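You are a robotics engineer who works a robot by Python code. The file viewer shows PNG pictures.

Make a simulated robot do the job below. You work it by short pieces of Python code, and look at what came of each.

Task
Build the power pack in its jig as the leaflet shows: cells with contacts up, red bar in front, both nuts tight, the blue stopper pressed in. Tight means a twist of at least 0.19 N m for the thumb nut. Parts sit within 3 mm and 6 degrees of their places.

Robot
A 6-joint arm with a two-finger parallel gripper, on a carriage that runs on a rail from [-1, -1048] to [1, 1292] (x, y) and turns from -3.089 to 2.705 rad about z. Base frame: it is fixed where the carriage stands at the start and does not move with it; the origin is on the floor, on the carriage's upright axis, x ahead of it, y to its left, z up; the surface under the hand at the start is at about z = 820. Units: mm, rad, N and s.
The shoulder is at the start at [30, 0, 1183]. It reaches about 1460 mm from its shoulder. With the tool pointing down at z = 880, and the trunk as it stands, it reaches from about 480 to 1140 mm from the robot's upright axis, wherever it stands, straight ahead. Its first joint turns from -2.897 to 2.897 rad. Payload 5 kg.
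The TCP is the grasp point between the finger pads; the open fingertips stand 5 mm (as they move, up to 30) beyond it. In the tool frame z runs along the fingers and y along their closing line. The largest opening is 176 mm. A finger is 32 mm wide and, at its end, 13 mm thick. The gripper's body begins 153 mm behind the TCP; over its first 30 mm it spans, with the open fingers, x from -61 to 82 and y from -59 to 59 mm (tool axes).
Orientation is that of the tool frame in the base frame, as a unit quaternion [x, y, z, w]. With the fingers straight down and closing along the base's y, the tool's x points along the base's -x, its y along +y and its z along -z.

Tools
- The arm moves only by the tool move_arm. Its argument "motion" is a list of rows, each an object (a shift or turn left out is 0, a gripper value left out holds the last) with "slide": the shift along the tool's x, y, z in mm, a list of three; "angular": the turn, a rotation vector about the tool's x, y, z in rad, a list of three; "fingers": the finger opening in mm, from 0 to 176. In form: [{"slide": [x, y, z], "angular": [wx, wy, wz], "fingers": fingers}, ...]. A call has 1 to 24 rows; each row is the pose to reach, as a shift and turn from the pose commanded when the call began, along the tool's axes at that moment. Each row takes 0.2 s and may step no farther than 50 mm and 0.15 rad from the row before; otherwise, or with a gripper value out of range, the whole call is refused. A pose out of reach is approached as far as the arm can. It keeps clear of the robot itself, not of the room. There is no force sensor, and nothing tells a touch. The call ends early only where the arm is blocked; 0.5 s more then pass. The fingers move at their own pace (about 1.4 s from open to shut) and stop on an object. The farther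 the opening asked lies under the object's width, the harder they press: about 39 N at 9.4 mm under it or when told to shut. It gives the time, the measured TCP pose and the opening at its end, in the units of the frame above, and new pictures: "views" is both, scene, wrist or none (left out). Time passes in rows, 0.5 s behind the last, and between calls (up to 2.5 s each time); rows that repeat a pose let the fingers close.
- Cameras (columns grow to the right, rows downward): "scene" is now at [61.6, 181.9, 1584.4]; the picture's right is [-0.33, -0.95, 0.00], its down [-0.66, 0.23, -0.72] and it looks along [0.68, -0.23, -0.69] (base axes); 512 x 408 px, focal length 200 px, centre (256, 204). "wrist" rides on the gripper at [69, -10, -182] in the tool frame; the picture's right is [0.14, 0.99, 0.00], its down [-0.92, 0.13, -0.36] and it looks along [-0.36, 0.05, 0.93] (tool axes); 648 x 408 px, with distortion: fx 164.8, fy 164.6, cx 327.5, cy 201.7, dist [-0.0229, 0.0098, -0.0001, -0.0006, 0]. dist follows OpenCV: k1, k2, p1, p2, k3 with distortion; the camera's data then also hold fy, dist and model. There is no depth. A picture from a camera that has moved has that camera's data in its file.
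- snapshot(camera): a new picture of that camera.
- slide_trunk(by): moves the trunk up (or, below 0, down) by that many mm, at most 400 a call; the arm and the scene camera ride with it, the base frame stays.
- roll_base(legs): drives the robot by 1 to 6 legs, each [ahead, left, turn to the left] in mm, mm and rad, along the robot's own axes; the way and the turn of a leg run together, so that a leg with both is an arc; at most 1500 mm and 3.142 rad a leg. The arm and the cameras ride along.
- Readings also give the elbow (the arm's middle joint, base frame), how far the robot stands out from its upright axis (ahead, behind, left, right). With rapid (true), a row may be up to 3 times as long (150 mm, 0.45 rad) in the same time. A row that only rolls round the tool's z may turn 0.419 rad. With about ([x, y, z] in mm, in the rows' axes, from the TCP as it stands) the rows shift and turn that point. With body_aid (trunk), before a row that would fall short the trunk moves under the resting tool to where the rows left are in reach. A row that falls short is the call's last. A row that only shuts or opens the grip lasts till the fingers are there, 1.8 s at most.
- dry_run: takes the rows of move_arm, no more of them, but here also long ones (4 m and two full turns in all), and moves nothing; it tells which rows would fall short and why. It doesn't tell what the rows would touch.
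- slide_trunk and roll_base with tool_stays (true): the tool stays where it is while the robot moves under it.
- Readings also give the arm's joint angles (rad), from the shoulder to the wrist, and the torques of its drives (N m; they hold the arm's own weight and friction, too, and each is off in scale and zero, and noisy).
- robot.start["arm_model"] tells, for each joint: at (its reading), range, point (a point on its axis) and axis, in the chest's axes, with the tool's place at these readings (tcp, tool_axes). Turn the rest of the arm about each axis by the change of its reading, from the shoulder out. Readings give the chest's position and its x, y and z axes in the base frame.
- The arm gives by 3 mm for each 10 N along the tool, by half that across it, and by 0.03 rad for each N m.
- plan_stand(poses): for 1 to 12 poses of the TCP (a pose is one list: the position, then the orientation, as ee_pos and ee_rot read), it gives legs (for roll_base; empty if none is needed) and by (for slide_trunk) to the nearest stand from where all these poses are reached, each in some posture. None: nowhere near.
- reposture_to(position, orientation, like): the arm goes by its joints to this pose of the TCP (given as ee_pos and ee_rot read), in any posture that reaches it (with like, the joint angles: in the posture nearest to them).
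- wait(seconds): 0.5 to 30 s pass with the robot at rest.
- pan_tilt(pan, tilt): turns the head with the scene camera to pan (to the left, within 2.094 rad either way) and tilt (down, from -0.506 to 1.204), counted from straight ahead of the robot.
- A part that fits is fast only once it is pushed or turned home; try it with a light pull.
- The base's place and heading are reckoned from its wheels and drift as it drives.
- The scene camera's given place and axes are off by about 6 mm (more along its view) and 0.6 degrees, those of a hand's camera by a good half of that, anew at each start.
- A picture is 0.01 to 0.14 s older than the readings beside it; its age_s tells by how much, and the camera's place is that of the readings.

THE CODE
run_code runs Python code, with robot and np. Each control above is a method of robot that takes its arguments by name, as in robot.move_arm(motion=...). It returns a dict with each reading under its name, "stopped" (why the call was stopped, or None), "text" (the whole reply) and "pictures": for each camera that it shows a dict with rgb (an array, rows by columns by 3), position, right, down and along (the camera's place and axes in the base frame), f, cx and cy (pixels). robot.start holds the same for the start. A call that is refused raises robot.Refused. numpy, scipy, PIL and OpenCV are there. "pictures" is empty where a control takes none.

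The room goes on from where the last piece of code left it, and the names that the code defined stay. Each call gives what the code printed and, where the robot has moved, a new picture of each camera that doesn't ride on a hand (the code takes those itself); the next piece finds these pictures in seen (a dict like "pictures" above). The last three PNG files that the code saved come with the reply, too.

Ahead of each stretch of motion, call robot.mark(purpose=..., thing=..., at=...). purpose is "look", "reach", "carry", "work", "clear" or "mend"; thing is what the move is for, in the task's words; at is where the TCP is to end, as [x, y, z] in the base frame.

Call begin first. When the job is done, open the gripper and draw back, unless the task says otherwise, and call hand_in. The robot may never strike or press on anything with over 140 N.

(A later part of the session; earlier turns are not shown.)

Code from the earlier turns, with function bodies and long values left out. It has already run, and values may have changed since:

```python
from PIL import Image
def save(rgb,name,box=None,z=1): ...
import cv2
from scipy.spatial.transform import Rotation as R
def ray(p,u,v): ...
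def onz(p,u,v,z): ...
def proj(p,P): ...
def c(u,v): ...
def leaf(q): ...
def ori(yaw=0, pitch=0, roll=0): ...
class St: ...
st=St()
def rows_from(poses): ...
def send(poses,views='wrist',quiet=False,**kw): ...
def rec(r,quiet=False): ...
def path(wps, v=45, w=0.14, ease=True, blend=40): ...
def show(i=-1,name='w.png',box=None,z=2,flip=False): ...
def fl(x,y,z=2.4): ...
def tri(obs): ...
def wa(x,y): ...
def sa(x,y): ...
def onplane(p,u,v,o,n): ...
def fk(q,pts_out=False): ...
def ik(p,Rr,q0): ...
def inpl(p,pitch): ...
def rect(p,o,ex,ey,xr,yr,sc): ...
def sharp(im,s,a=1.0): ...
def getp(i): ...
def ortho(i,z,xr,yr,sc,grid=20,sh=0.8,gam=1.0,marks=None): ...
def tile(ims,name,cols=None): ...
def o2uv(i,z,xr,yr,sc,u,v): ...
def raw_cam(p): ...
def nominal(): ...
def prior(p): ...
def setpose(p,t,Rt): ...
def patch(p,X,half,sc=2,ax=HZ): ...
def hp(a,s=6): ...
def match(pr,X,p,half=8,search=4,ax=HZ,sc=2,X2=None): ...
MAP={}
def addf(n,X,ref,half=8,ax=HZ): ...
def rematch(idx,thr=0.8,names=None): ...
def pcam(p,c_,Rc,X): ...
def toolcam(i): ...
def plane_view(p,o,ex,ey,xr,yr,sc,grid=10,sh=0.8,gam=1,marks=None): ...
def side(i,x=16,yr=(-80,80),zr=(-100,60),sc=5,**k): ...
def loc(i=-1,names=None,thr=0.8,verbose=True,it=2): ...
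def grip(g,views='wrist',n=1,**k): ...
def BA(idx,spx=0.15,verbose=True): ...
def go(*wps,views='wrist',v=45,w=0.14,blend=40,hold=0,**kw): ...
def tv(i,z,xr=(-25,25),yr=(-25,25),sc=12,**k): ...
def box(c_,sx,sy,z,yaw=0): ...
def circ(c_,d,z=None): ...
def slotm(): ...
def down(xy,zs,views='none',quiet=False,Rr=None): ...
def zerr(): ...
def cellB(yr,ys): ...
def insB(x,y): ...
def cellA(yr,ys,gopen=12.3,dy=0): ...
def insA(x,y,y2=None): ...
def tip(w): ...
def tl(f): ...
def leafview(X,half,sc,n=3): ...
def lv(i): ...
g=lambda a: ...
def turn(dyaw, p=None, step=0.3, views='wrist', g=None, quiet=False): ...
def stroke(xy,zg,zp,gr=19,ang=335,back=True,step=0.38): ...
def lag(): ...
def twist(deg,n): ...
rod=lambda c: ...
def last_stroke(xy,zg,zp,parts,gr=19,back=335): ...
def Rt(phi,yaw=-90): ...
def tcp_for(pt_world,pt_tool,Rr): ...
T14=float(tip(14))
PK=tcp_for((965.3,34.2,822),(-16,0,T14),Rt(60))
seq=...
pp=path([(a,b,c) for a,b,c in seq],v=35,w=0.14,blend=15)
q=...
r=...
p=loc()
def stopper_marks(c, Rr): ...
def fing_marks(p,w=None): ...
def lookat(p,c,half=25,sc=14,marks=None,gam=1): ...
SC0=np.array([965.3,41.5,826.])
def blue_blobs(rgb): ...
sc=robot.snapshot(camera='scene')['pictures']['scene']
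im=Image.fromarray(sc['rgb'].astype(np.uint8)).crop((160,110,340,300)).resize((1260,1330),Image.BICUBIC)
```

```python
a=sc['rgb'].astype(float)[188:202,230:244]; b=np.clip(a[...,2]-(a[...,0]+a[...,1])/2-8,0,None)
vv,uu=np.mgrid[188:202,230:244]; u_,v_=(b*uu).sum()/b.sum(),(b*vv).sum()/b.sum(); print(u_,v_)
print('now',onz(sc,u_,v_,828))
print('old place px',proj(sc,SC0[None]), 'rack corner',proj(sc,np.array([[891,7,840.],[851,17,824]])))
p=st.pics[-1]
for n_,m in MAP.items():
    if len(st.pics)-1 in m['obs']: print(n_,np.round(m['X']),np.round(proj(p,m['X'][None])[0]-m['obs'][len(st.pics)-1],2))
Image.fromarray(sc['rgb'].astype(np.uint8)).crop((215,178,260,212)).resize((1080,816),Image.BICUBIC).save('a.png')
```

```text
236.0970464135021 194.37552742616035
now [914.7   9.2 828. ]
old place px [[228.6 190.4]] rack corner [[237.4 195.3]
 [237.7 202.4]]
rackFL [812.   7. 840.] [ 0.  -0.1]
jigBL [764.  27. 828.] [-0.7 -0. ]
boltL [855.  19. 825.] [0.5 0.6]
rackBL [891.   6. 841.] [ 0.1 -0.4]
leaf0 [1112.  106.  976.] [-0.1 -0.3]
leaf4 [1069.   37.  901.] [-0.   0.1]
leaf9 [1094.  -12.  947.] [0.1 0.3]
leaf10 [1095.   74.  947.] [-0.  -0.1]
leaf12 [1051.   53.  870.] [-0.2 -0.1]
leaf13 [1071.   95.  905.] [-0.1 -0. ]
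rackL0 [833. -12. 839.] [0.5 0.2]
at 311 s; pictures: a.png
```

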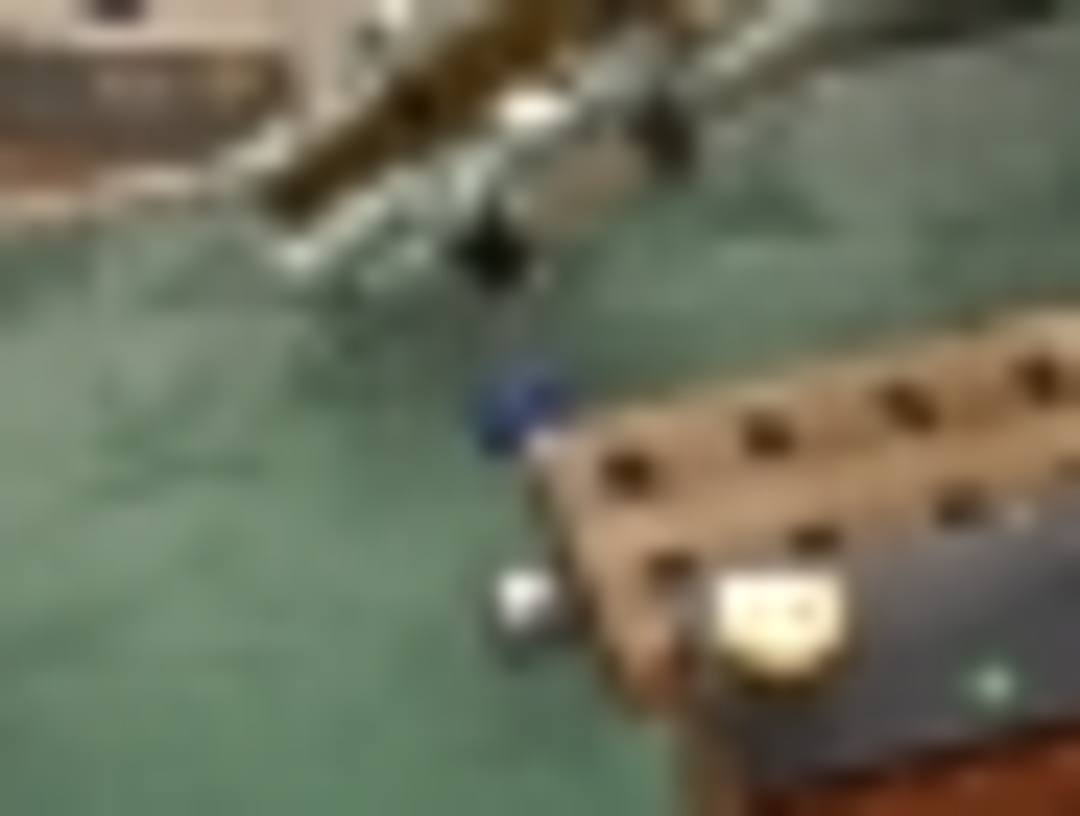

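```python
robot.mark(purpose='mend',thing='blue stopper',at=[917,8,895])
r=go((st.p+[0,0,30],Rt(58),None),((922,4,900),Rt(20),44),v=22,w=0.11,blend=15)
p=loc()
tile([ortho(-1,830,(880,960),(-30,50),10,grid=10), lookat(p,[917,8,826],30,13)],'a.png',2)
```

```text
t=313.5 cmd=[922.   4. 900.] err=[ 1.2 -2.   0.6] rerr(mrad)=[ 3.6 -2.8 -0.5] w=44.2 pic=123 tq=[-8.83, -66.8, 1.17, -14.23, 2.14, 0.68, 0.53]
pic 123: n=10 med=0.13 tcp=[922.8   3.3 900.8] vs cmd [ 0.8 -0.7  0.8] rot [ 5.4 -3.5 -3.4] vs read [-0.7  0.4 -0. ] w=44.2
at 313 s; pictures: scene, a.png
```

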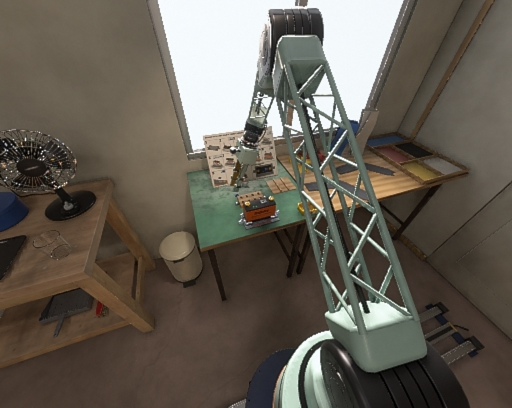

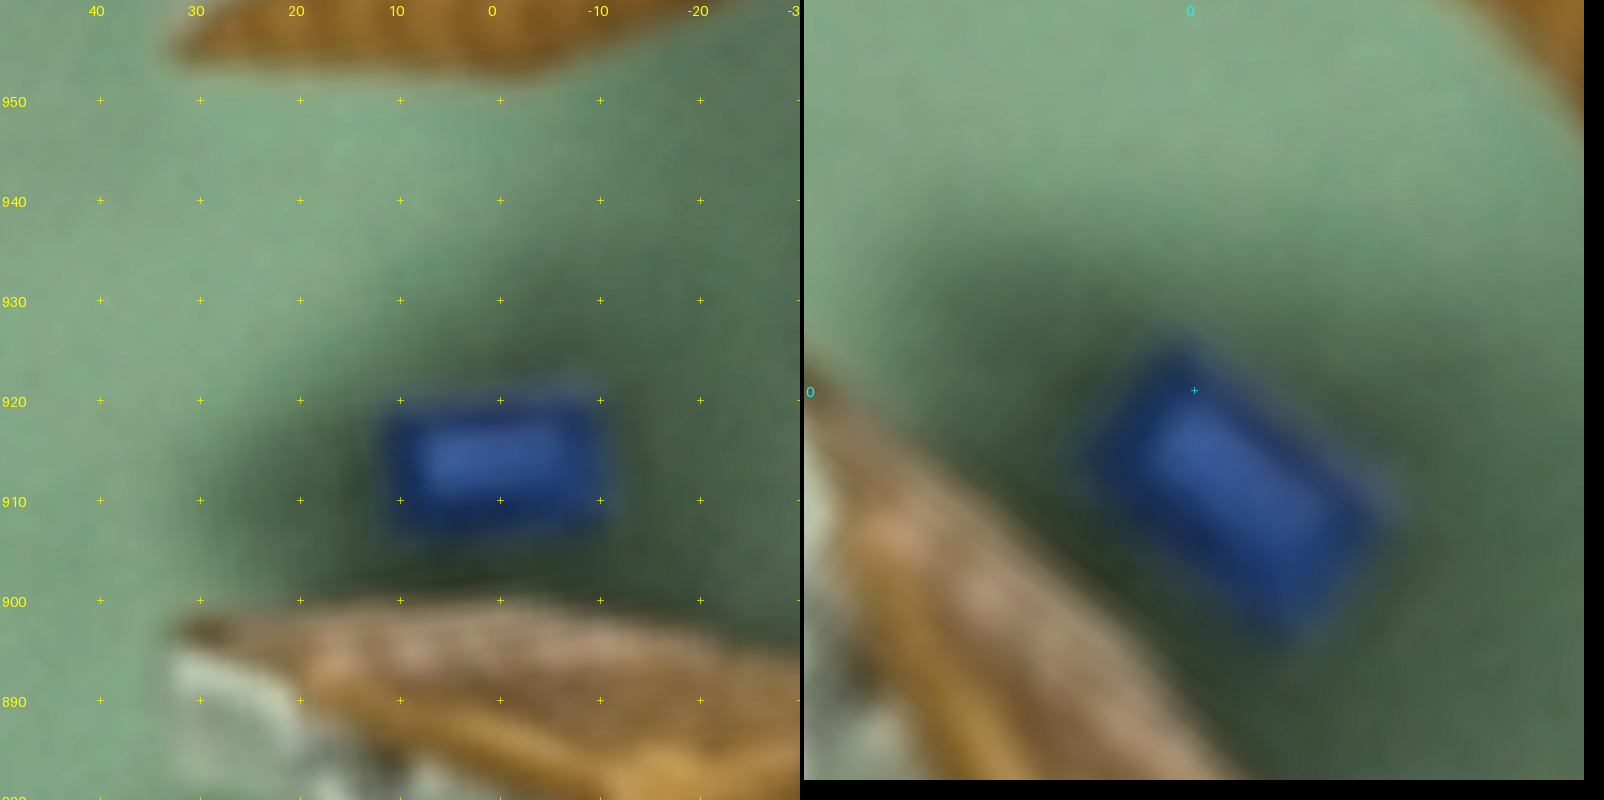

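```python
SC1=np.array([914.0,0.5,826.]); SY=5.5
RZ=lambda a:R.from_euler('z',a,degrees=True)
p=st.pics[-1]; print(p['position'])
im1=ortho(-1,832,(895,933),(-20,22),20,grid=5,gam=0.6)
im2=ortho(-1,832,(895,933),(-20,22),20,grid=5,gam=0.6,marks=stopper_marks(SC1,RZ(SY)))
rk=[np.array([[811,7,840],[891,7,840],[891,-40,840.]]),np.array([[891,7,840],[891,7,820.]])]
tile([im1,im2,ortho(121,840,(870,908),(-20,22),20,grid=5,marks=rk),ortho(122,840,(870,908),(-20,22),20,grid=5,marks=rk)],'a.png',2)
Rp=RZ(SY)*Rt(-60)
Aw=SC1+RZ(SY).apply([0,11-3.7,0]); Aw[2]=822
PK=tcp_for(Aw,(16,0,T14),Rp); print(Aw,PK,'cam',PK+Rp.apply([69,-10,-182]),'body low',PK+Rp.apply([82,0,-153]))
seq=[(np.array([918,50,895.]),Rt(-30),None),(PK+[0,20,30],Rp,None),(PK,Rp,None)]
print(robot.dry_run(motion=rows_from(seq))['text'])
q=np.array(st.r['joint angles'])
for P_,R_,_ in path(seq,v=22,w=.1): q=ik(P_,R_,q)
print(np.round(q,2).tolist(), np.round(fk(q,True)[2][5]))
```

```text
[ 911.9    3.1 1095.9]
[913.3   7.8 822. ] [911.8  23.4 849.5] cam [883.4 213.7 880.8] body low [895.2 196.1 855. ]
every row is in reach
[-0.35, 1.18, 0.0, 1.39, -1.08, 1.26, 2.56] [ 884.  310. 1016.]
at 313 s; pictures: scene, a.png
```

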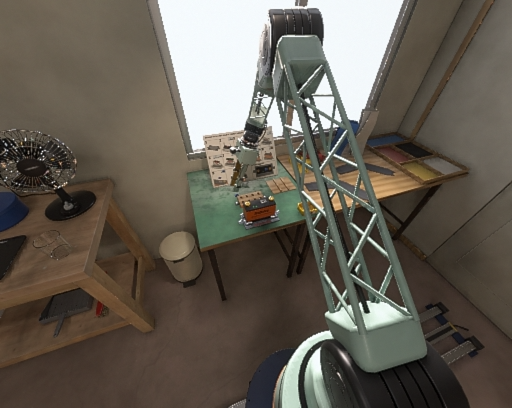

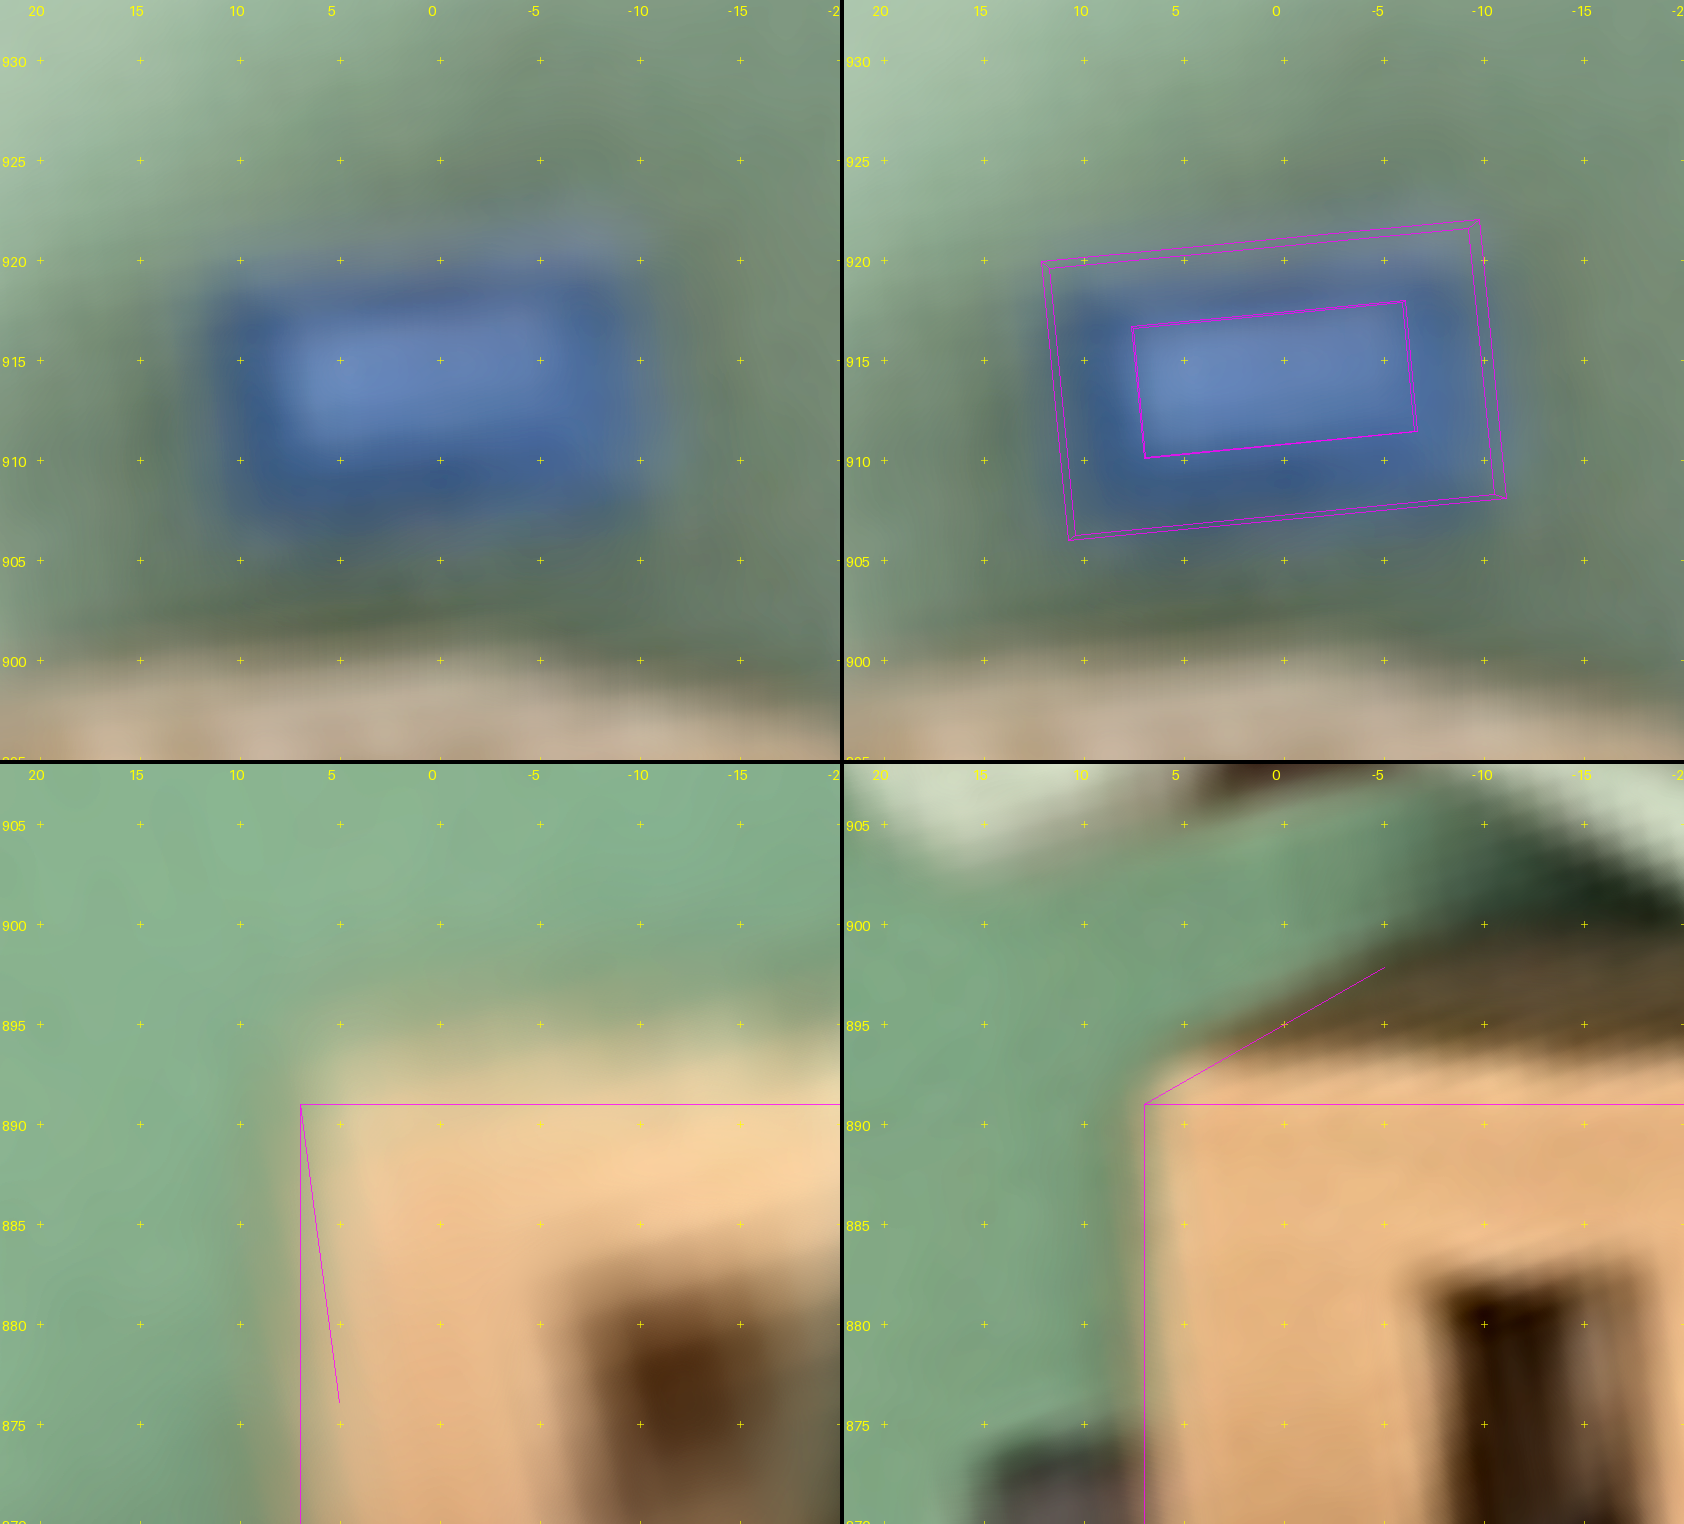

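```python
robot.mark(purpose='mend',thing='blue stopper',at=[915,45,849.5])
print(tip(0),tip(2))
zp=823.5+float(tip(2))
pp=path([((916,-36,885),Rt(0),2),((915,-35,870),Rt(0),None)],v=16,w=0.08,blend=8)
pp+=[(np.array([915,-35,z]),Rt(0),None) for z in (861,854,zp+1)]
pp+=[(np.array([914.7,y,zp]),Rt(0),None) for y in (-32,-26,-19,-10,0,10,20,29,37,42,45)]
pp+=[(np.array([914.7,42,zp+2]),Rt(0),None),(np.array([914.7,38,zp+6]),Rt(0),None)]
r=send(pp); p=loc()
SC1=np.array([914.5,72,826.])
tile([ortho(-1,832,(890,940),(45,100),14,grid=5,gam=0.8),ortho(-1,832,(890,940),(45,100),14,grid=5,gam=0.8,marks=stopper_marks(SC1,RZ(0)))],'a.png',2)
```

```text
25.255840908933223 25.597766718439544
t=318.5 cmd=[914.7  38.  855.1] err=[-0.7  0.8 -0.6] rerr(mrad)=[ 2.8  0.  -2.8] w=0.0 pic=124 tq=[-9.37, -66.17, 1.95, -14.12, 1.1, 0.23, 0.6]
pic 124: n=8 med=0.26 tcp=[914.3  39.4 854.6] vs cmd [-0.4  1.4 -0.5] rot [ 2.   1.5 -2. ] vs read [0.5 0.3 0.3] w=0.0
at 318 s; pictures: scene, a.png
```

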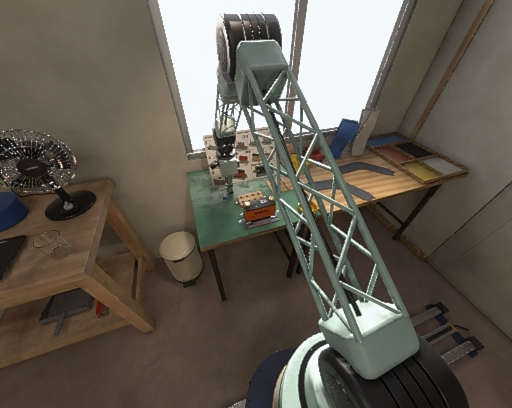

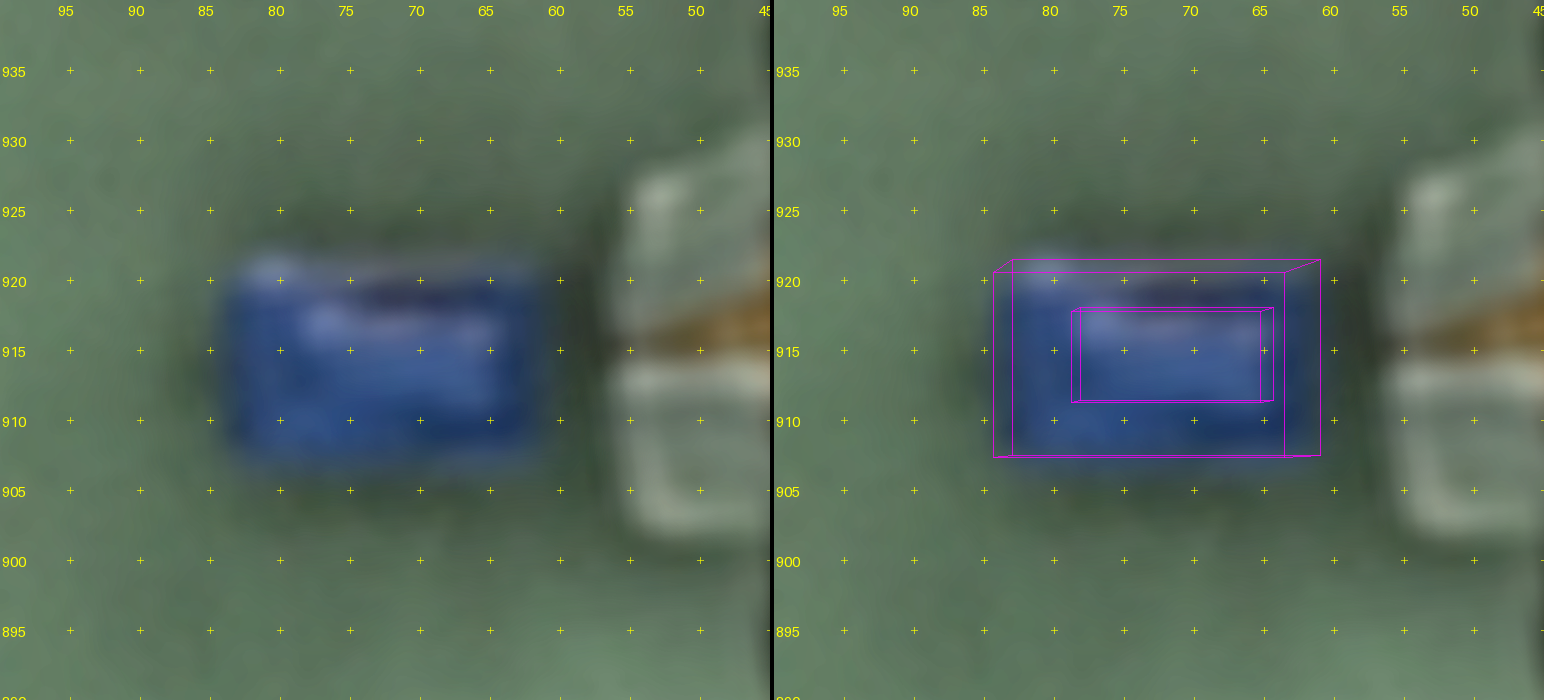

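```python
SC1=np.array([914.3,72.0,826.])
PK=tcp_for((SC1[0],SC1[1]-11+3.7,822),(-16,0,T14),Rt(60))
robot.mark(purpose='reach',thing='blue stopper',at=[float(x) for x in PK])
def ease(n):
    sp=np.ones(n); sp[0]=.5; sp[-1]=.3; sp[-2]=.65; return np.cumsum(sp)/sp.sum()
pp=[]
for t in ease(11):
    phi=60*t; A=(SC1[0],22+30*t*t,829+4*min(1,phi/15)-3*t**3)
    pp.append((tcp_for(A,(-16,0,T14),Rt(phi)),Rt(phi),27))
r=send(pp); p=loc()
tile([lookat(p,SC1,30,12),lookat(p,SC1,30,12,marks=stopper_marks(SC1,R.identity())+fing_marks(p))],'a.png',2)
```

```text
t=321.2 cmd=[914.3  36.3 857.5] err=[ 0.5 -0.6 -0.3] rerr(mrad)=[-3.5 -1.2 -0.7] w=26.7 pic=125 tq=[-7.81, -70.75, 2.09, -12.28, 2.85, 2.51, 0.47]
pic 125: n=8 med=0.21 tcp=[914.1  36.5 858.5] vs cmd [-0.2  0.2  0.9] rot [-3.1 -0.3 -1.6] vs read [-0.5  0.1  0.3] w=26.7
at 321 s; pictures: scene, a.png
```

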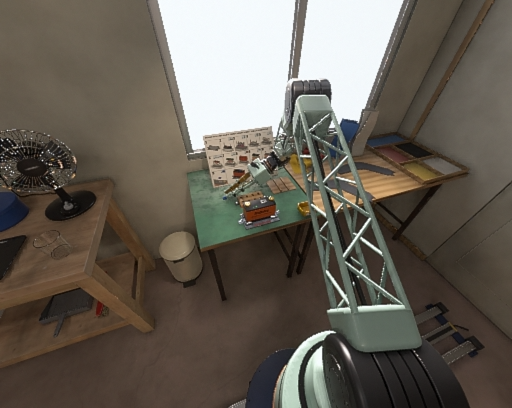

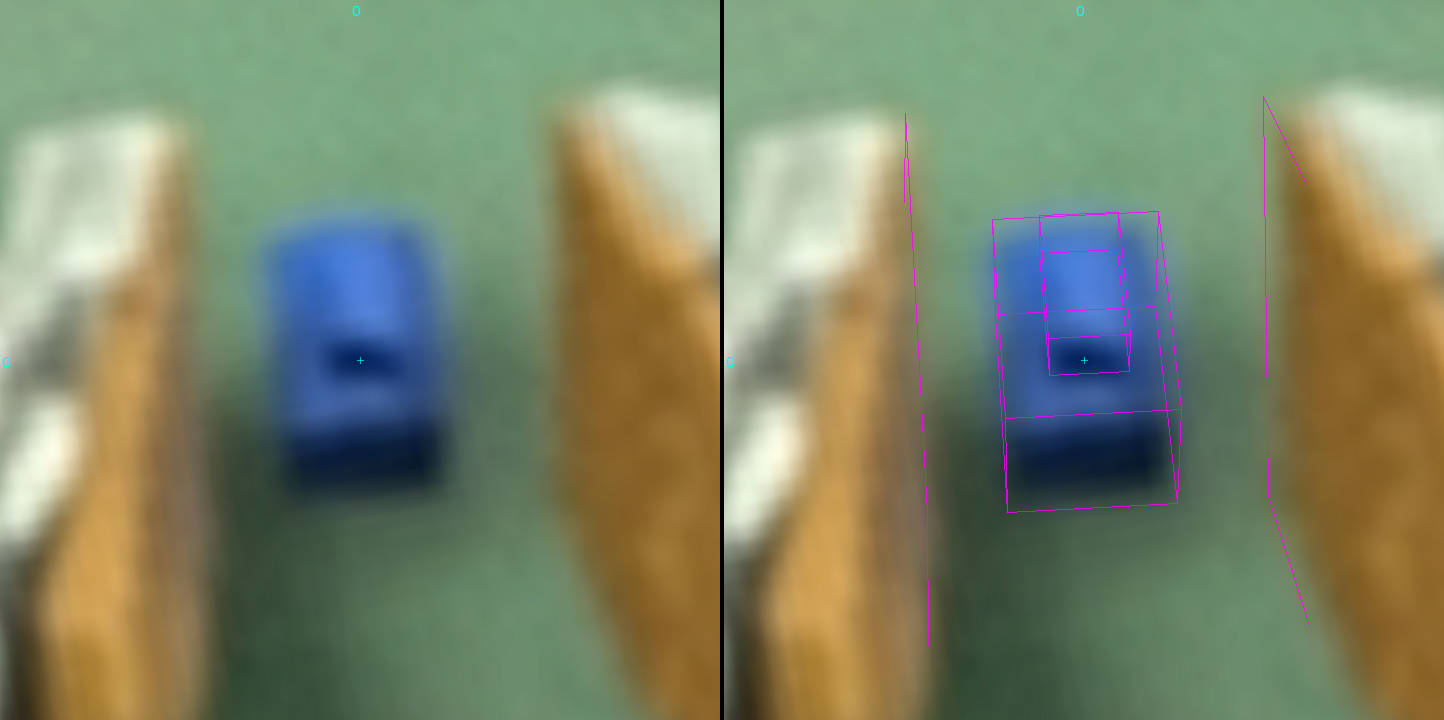

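```python
p0=st.p.copy(); tgt=PK+[0,0,0.1]
r=send([(p0+(tgt-p0)*t,Rt(60),None) for t in (0.3,0.62,0.87,1.0)]); p=loc()
print('corner A',p['tp']+p['tR'].apply([-16,0,tip(p['w'])]))
A=p['tp']+p['tR'].apply([-16,0,T14])
if abs(A[1]-64.7)<1.3 and A[2]<823.2 and abs(A[0]-SC1[0])<2:
    r=grip(5); p=loc()
    print('corner A',p['tp']+p['tR'].apply([-16,0,tip(p['w'])]))
tile([lookat(p,SC1,30,12),lookat(p,SC1,30,12,marks=stopper_marks(SC1,R.identity())+fing_marks(p))],'a.png',2)
```

```text
t=322.2 cmd=[914.3  49.  849.6] err=[-0.6  0.7  0.1] rerr(mrad)=[-0.3  0.9 -4.4] w=26.7 pic=126 tq=[-9.3, -68.4, 1.76, -12.2, 2.8, 2.56, 0.44]
pic 126: n=7 med=0.11 tcp=[913.2  50.  850.8] vs cmd [-1.1  1.   1.1] rot [-0.3  1.  -2.2] vs read [-0.5  0.1  0.4] w=26.7
corner A [913.2  66.9 822.5]
at 322 s; pictures: scene, a.png
```

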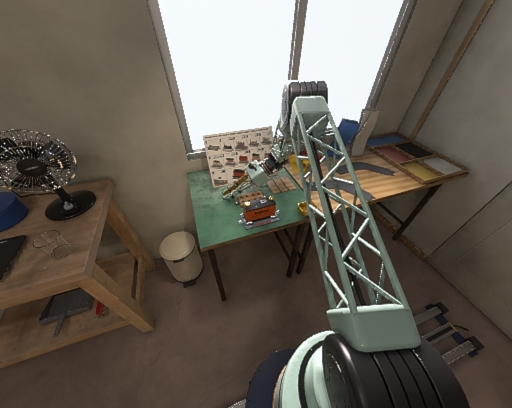

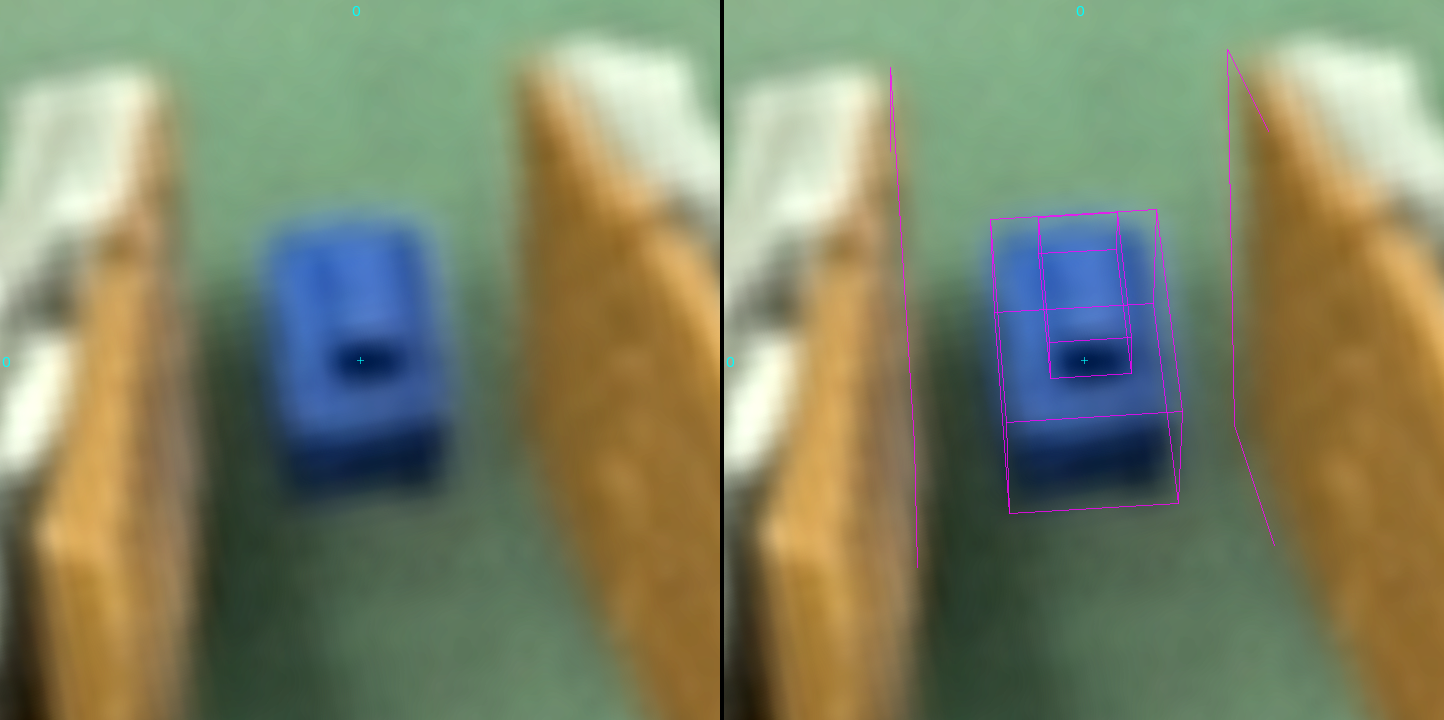

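```python
P=np.array([914.8,48.3,849.1])
r=send([(P,Rt(60),18),(P,Rt(60),6)]); p=loc(); pg=p
print('corner A',p['tp']+p['tR'].apply([-16,0,tip(p['w'])]))
SCg=np.array([p['tp'][0],72.0,826])
tile([lookat(p,SC1,30,12),lookat(p,SC1,30,12,marks=stopper_marks(SCg,R.identity())+fing_marks(p))],'a.png',2)
```

```text
t=323.4 cmd=[914.8  48.3 849.1] err=[-0.5  1.3 -0.6] rerr(mrad)=[-0.3  0.9 -4.4] w=13.9 pic=127 tq=[-8.77, -69.41, 1.31, -11.44, 2.76, 2.5, 0.58]
pic 127: n=8 med=0.22 tcp=[914.2  49.8 849.5] vs cmd [-0.6  1.5  0.4] rot [ 0.6  0.8 -1.5] vs read [-0.2 -0.9  0.3] w=13.9
corner A [914.2  65.5 822. ]
at 323 s; pictures: scene, a.png
```

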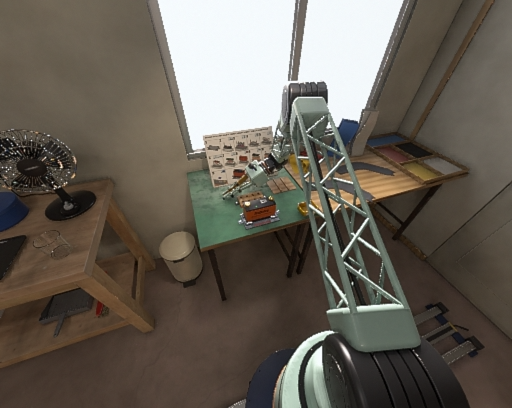

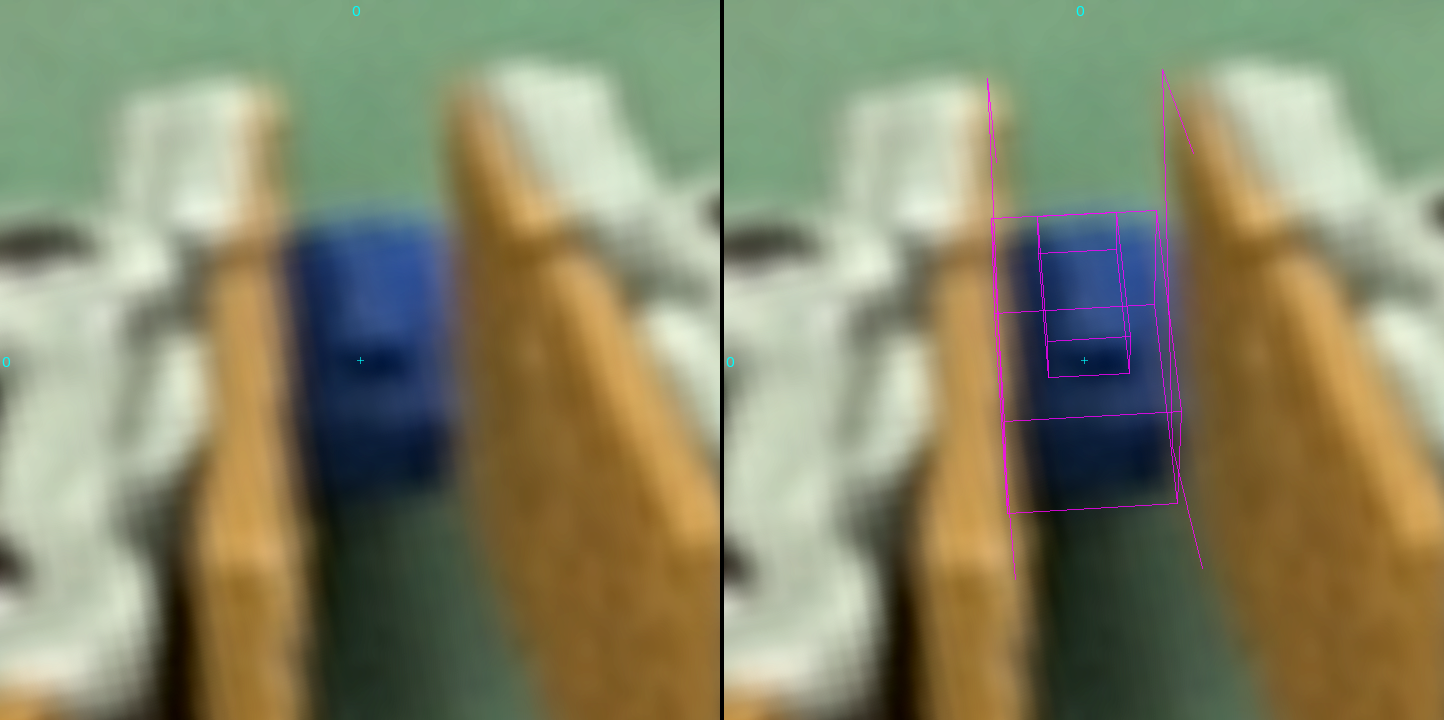

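```python
c1=pg['tR'].inv().apply(np.array([pg['tp'][0],72.0,826])-pg['tp']); Rc1=pg['tR'].inv()
print(c1)
MID=np.array([900,80,831.0]); PL=tcp_for(MID,c1,Rt(-30))
robot.mark(purpose='carry',thing='blue stopper',at=[float(x) for x in PL])
C0=st.p+Rt(60).apply(c1); pp=[]
for t in ease(16):
    phi=60-90*t
    z=C0[2]+(MID[2]+6-C0[2])*t+20*np.sin(np.pi*t)**0.8
    C=np.array([C0[0]+(MID[0]-C0[0])*t,C0[1]+(MID[1]-C0[1])*t,z])
    pp.append((tcp_for(C,c1,Rt(phi)),Rt(phi),None))
pp=[(st.p+[0,0,3],st.R,None)]+pp
r=send(pp); p=loc()
C=p['tp']+p['tR'].apply(c1); print('centre',C,'bottom',C[2]-11,'B',p['tp']+p['tR'].apply([16,0,T14]))
Cm=C+p['tR'].apply([0,.7,0])
tile([lookat(p,C,30,12,gam=.7),lookat(p,C,30,12,gam=.7,marks=stopper_marks(Cm,p['tR']*Rc1)+fing_marks(p)),tv(127,31,gam=.7),tv(-1,31,gam=.7)],'a.png',2)
```

```text
[-9.3 -0.  31. ]
code131:8: RuntimeWarning: invalid value encountered in scalar power
  z=C0[2]+(MID[2]+6-C0[2])*t+20*np.sin(np.pi*t)**0.8
Traceback (most recent call last):
  File "code131", line 12, in <module>
    r=send(pp); p=loc()
  File "code4", line 21, in send
    r=robot.move_arm(motion=rows_from(ch),views=views if last else 'none',**kw)
Refused: NaN is not a number from -1500 to 1500
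at 323 s; pictures: none, as the robot has not moved
```

```python
print(st.p, st.g)
C0=st.p+Rt(60).apply(c1); pp=[]
for t in np.clip(ease(16),0,1):
    phi=60-90*t
    z=C0[2]+(MID[2]+6-C0[2])*t+20*abs(np.sin(np.pi*t))**0.8
    C=np.array([C0[0]+(MID[0]-C0[0])*t,C0[1]+(MID[1]-C0[1])*t,z])
    pp.append((tcp_for(C,c1,Rt(phi)),Rt(phi),None))
pp=[(st.p+[0,0,2],st.R,None)]+pp
r=send(pp); p=loc()
C=p['tp']+p['tR'].apply(c1); print('centre',C,'bottom',C[2]-11,'B',p['tp']+p['tR'].apply([16,0,T14]))
Cm=C+p['tR'].apply([0,.7,0])
tile([lookat(p,C,30,12,gam=.7),lookat(p,C,30,12,gam=.7,marks=stopper_marks(Cm,p['tR']*Rc1)+fing_marks(p)),tv(127,31,xr=(-30,20),gam=.7),tv(-1,31,xr=(-30,20),gam=.7)],'a.png',2)
```

```text
[914.8  48.3 849.1] 6
t=327.3 cmd=[900.  103.6 859.2] err=[ 1.6 -1.  -0.3] rerr(mrad)=[ 0.  -3.5 -2. ] w=13.9 pic=128 tq=[-8.76, -67.54, 1.4, -13.73, 0.18, 1.25, 0.6]
pic 128: n=6 med=0.37 tcp=[899.9 102.8 859.1] vs cmd [-0.1 -0.7 -0.1] rot [ 1.2 -2.9 -3.7] vs read [-1.  -0.4 -0.5] w=13.9
centre [899.9  79.3 836.9] bottom 825.8788617751843 B [900.  103.  827.4]
at 327 s; pictures: scene, a.png
```

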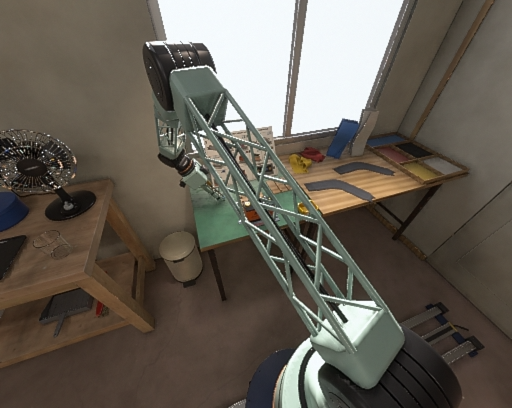

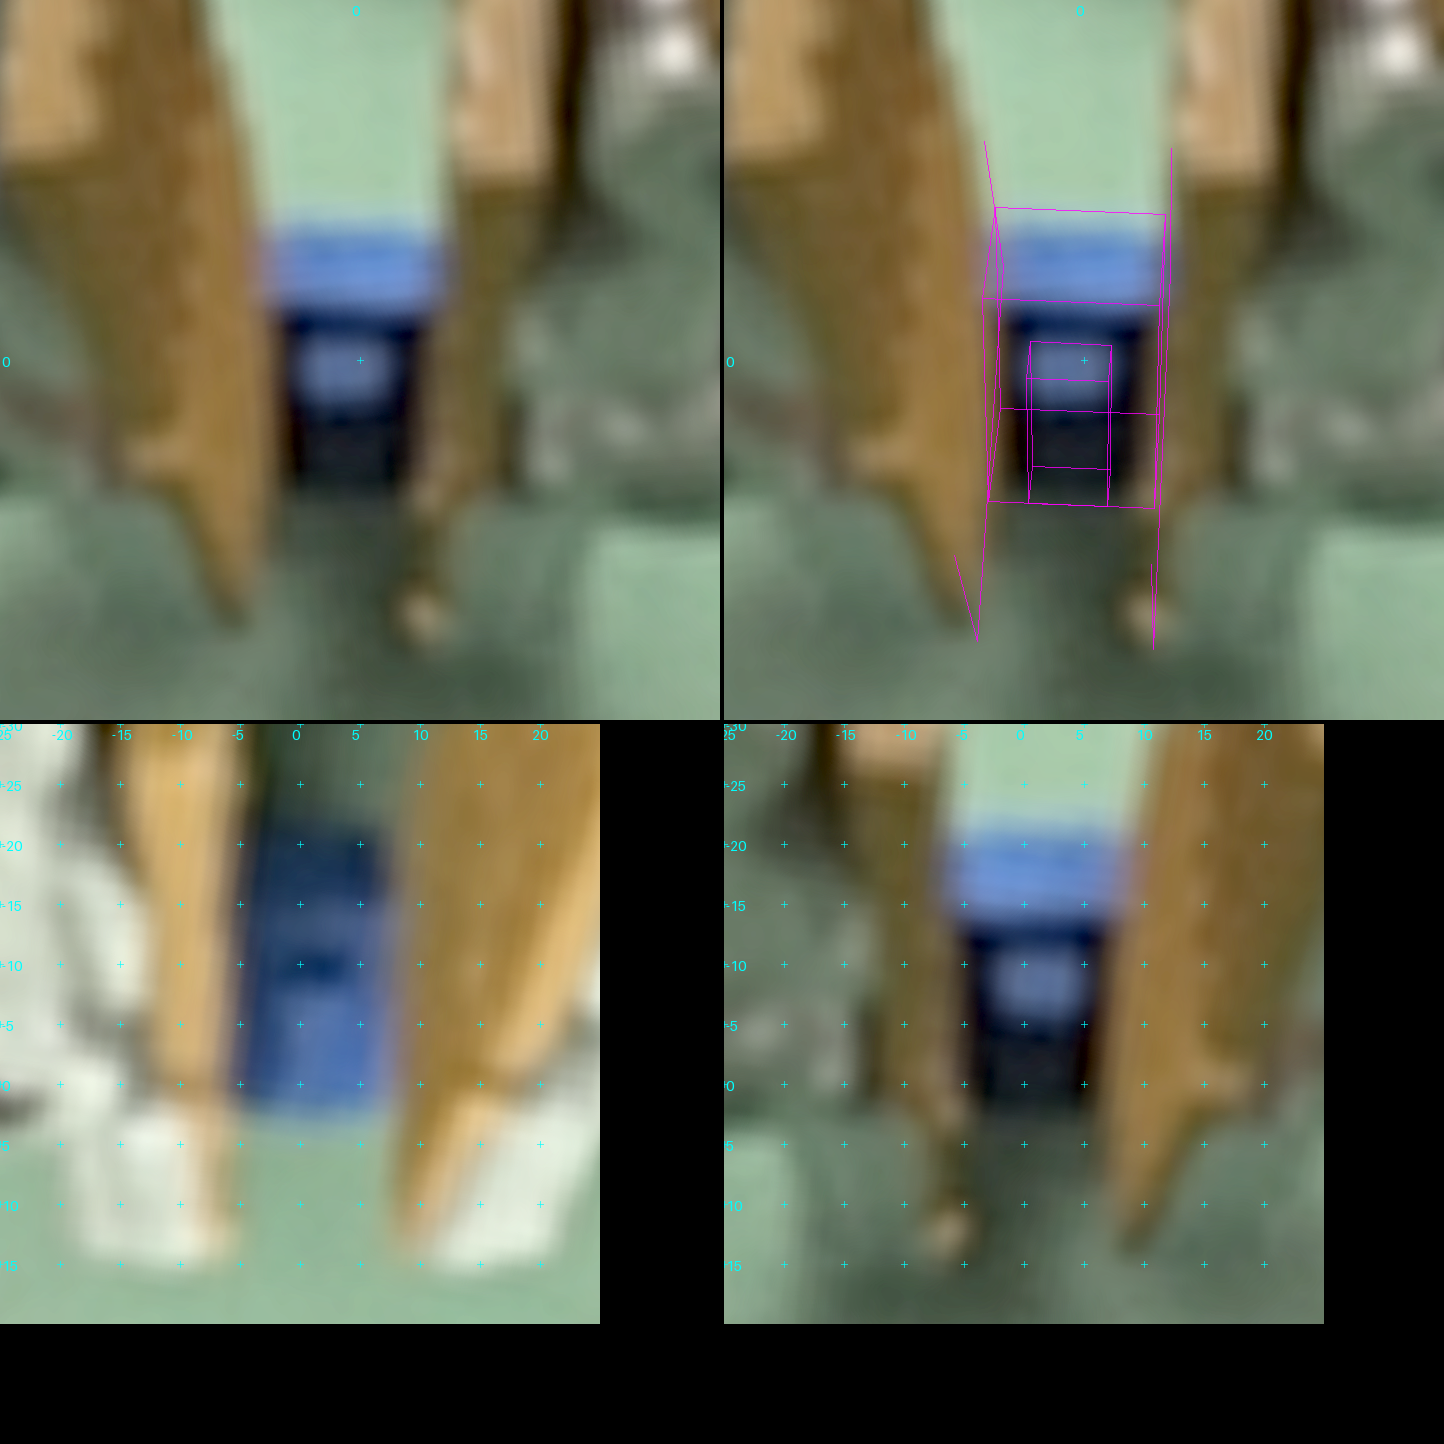

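```python
r=down(st.p[:2],[st.p[2]-2.8,st.p[2]-4.8,st.p[2]-5.7],views='wrist'); p=loc()
C=p['tp']+p['tR'].apply(c1); print('centre',C,'bottom',C[2]-11,'B',p['tp']+p['tR'].apply([16,0,T14]))
if C[2]-11<820.9:
    r=grip(21); p=loc()
Cm=np.array([C[0]+.7,C[1],831])
RM=R.from_euler('x',-90,degrees=True)
tile([lookat(p,C,30,12,gam=.7),lookat(p,C,30,12,gam=.7,marks=stopper_marks(Cm,RM)+fing_marks(p))],'a.png',2)
```

```text
t=328.1 cmd=[900.  103.6 853.5] err=[-0.7 -0.9 -0.2] rerr(mrad)=[ 3.1 -1.1 -4.1] w=13.9 pic=129 tq=[-9.74, -66.12, 1.47, -11.82, 0.42, 1.13, 0.67]
pic 129: n=4 med=0.16 tcp=[899.7 104.1 853.9] vs cmd [-0.3  0.5  0.4] rot [ 1.9 -2.3 -4.8] vs read [-0.1 -0.4  0.3] w=13.9
centre [899.6  80.6 831.7] bottom 820.6928733095049 B [899.7 104.3 822.2]
t=328.8 cmd=[900.  103.6 853.5] err=[-0.8 -0.6 -1.2] rerr(mrad)=[-1.3 -2.8 -5.1] w=20.8 pic=130 tq=[-8.53, -66.09, 2.26, -14.35, 0.19, 1.21, 0.57]
pic 130: n=6 med=0.21 tcp=[899.7 103.6 852.8] vs cmd [-0.3  0.  -0.7] rot [-1.4 -2.3 -4.2] vs read [-0.   0.   0.4] w=20.8
at 329 s; pictures: scene, a.png
```

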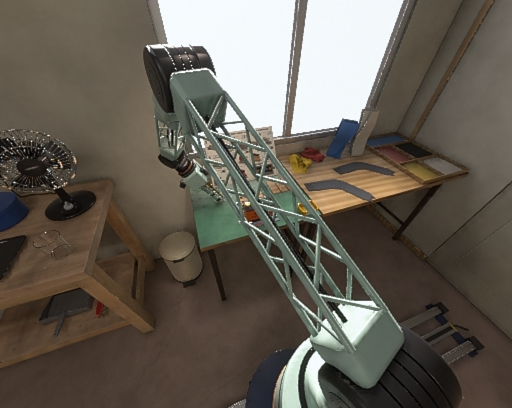

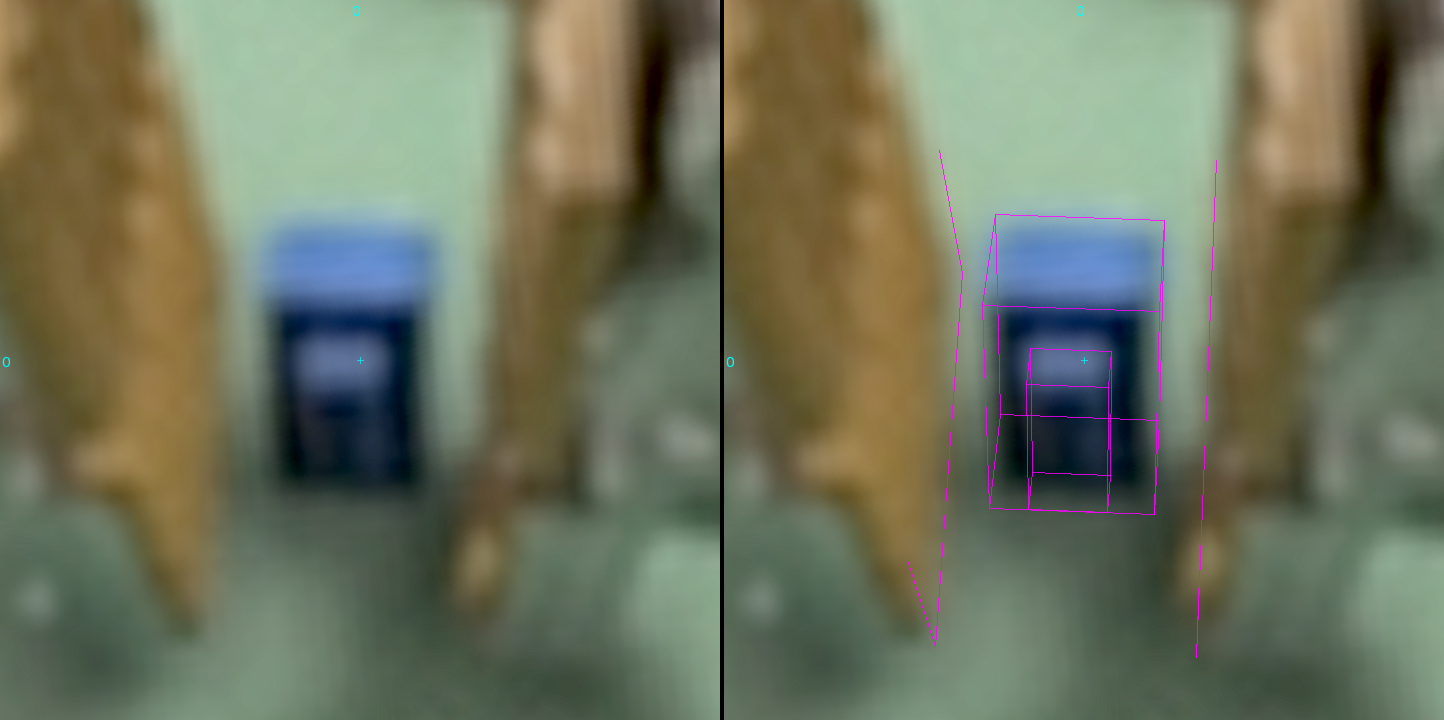

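```python
MIDm=np.array([899.7,80.3,831.0])
PK2=tcp_for((MIDm[0],MIDm[1]+6-1.5-27.7,822),(-16,0,T14),Rt(30))
robot.mark(purpose='reach',thing='blue stopper',at=[float(x) for x in PK2])
T0=st.p+Rt(-30).apply([0,0,T14]); T1=PK2+Rt(30).apply([0,0,T14])+[0,0,5]
print(T0,T1)
pp=[(st.p+[0,0,2.5],st.R,None),(st.p+[0,0,5],st.R,32)]
for t in np.clip(ease(12),0,1):
    phi=-30+60*t; Tt=(T0+[0,0,6])*(1-t)+T1*t
    pp.append((tcp_for(Tt,(0,0,T14),Rt(phi)),Rt(phi),32))
r=send(pp); p=loc()
Cm=MIDm+[.7,0,0]
tile([ortho(-1,842,(880,920),(58,102),15,grid=5,gam=.7),ortho(-1,842,(880,920),(58,102),15,grid=5,gam=.7,marks=stopper_marks(Cm,RM)+fing_marks(p))],'a.png',2); print(p['position'])
```

```text
[900.   89.9 829.8] [899.7  71.  835. ]
t=331.9 cmd=[899.7  57.3 858.7] err=[-0.2  1.2  1.2] rerr(mrad)=[-10.3  -0.1   5.8] w=31.9 pic=131 tq=[-10.26, -66.66, 1.85, -13.36, 1.99, 1.07, 0.79]
pic 131: n=7 med=0.11 tcp=[899.4  58.3 860. ] vs cmd [-0.3  1.   1.3] rot [-8.9 -1.   4.9] vs read [ 0.3 -0.5 -0.3] w=31.9
[ 889.1   26.9 1052.6]
at 332 s; pictures: scene, a.png
```

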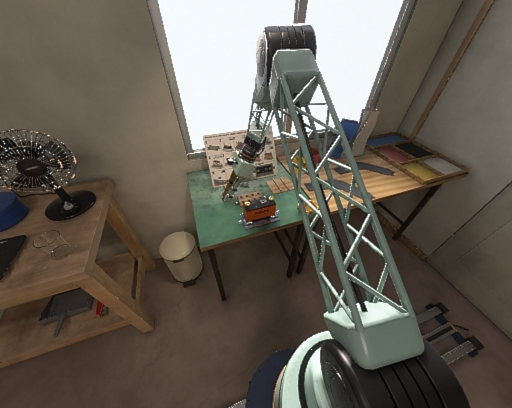

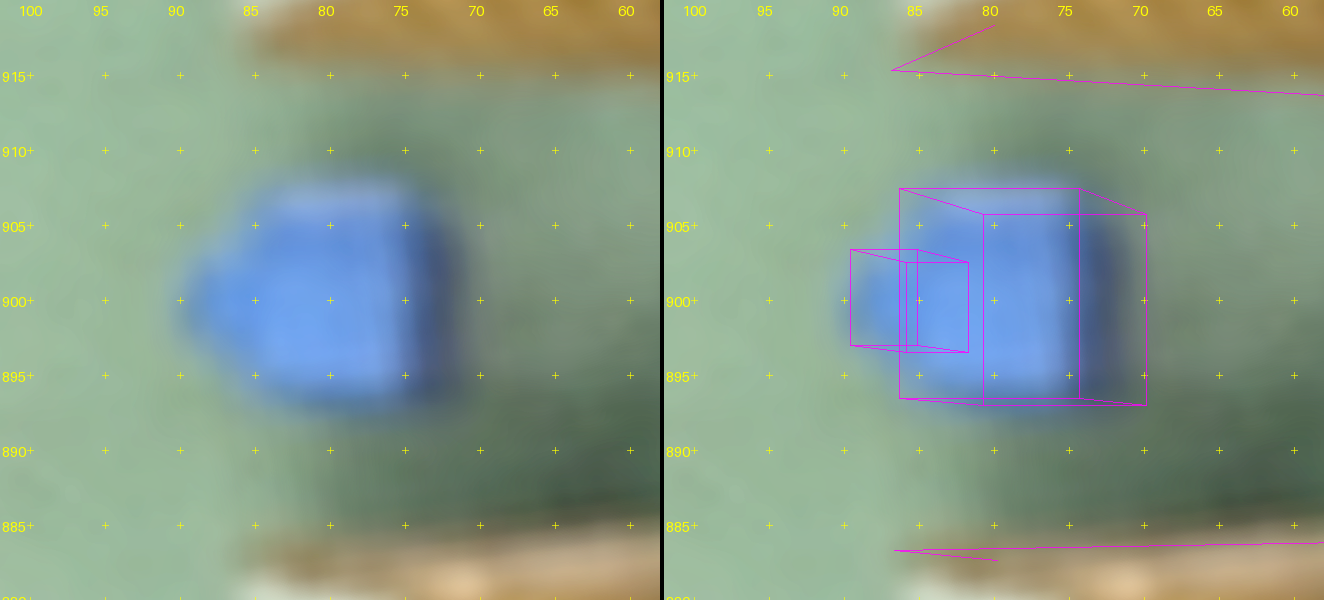

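```python
P=PK2+[0.1,-0.7,-0.2]
r=send([(P+[0,0.2,2.4],Rt(30),22),(P+[0,0,0.6],Rt(30),22),(P,Rt(30),22)]); p=loc()
A=p['tp']+p['tR'].apply([-16,0,T14]); B=p['tp']+p['tR'].apply([16,0,T14]); print(A,B)
if A[2]<823.5 and 83.3<B[1]<85.6:
    r=grip(4); p=loc(); pg=p
    A=p['tp']+p['tR'].apply([-16,0,T14]); B=p['tp']+p['tR'].apply([16,0,T14]); print(A,B)
Cm=np.array([p['tp'][0]+.7,80.3,831])
tile([ortho(-1,842,(880,920),(58,102),15,grid=5,gam=.7),ortho(-1,842,(880,920),(58,102),15,grid=5,gam=.7,marks=stopper_marks(Cm,RM)+fing_marks(p))],'a.png',2)
```

```text
t=332.8 cmd=[899.8  56.6 853.5] err=[-0.1 -0.1 -0.4] rerr(mrad)=[-1.4 -4.1 -1.1] w=21.8 pic=132 tq=[-9.48, -66.22, 1.64, -12.73, 2.08, 1.24, 0.56]
pic 132: n=7 med=0.21 tcp=[899.2  57.9 853.8] vs cmd [-0.6  1.3  0.3] rot [-1.4 -3.5 -0.7] vs read [-0.2  1.1  0.1] w=21.8
[899.3  57.7 822.1] [899.3  85.4 838.1]
t=333.5 cmd=[899.8  56.6 853.5] err=[-0.2 -0.1 -0.3] rerr(mrad)=[-1.4 -4.1 -1.1] w=13.9 pic=133 tq=[-8.64, -65.89, 1.22, -12.26, 2.29, 1.17, 0.53]
pic 133: n=7 med=0.21 tcp=[899.2  57.9 853.8] vs cmd [-0.6  1.3  0.3] rot [-1.4 -3.  -0.4] vs read [-0.1  1.1  0. ] w=13.9
[899.3  57.7 822.1] [899.2  85.4 838.1]
at 334 s; pictures: scene, a.png
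```

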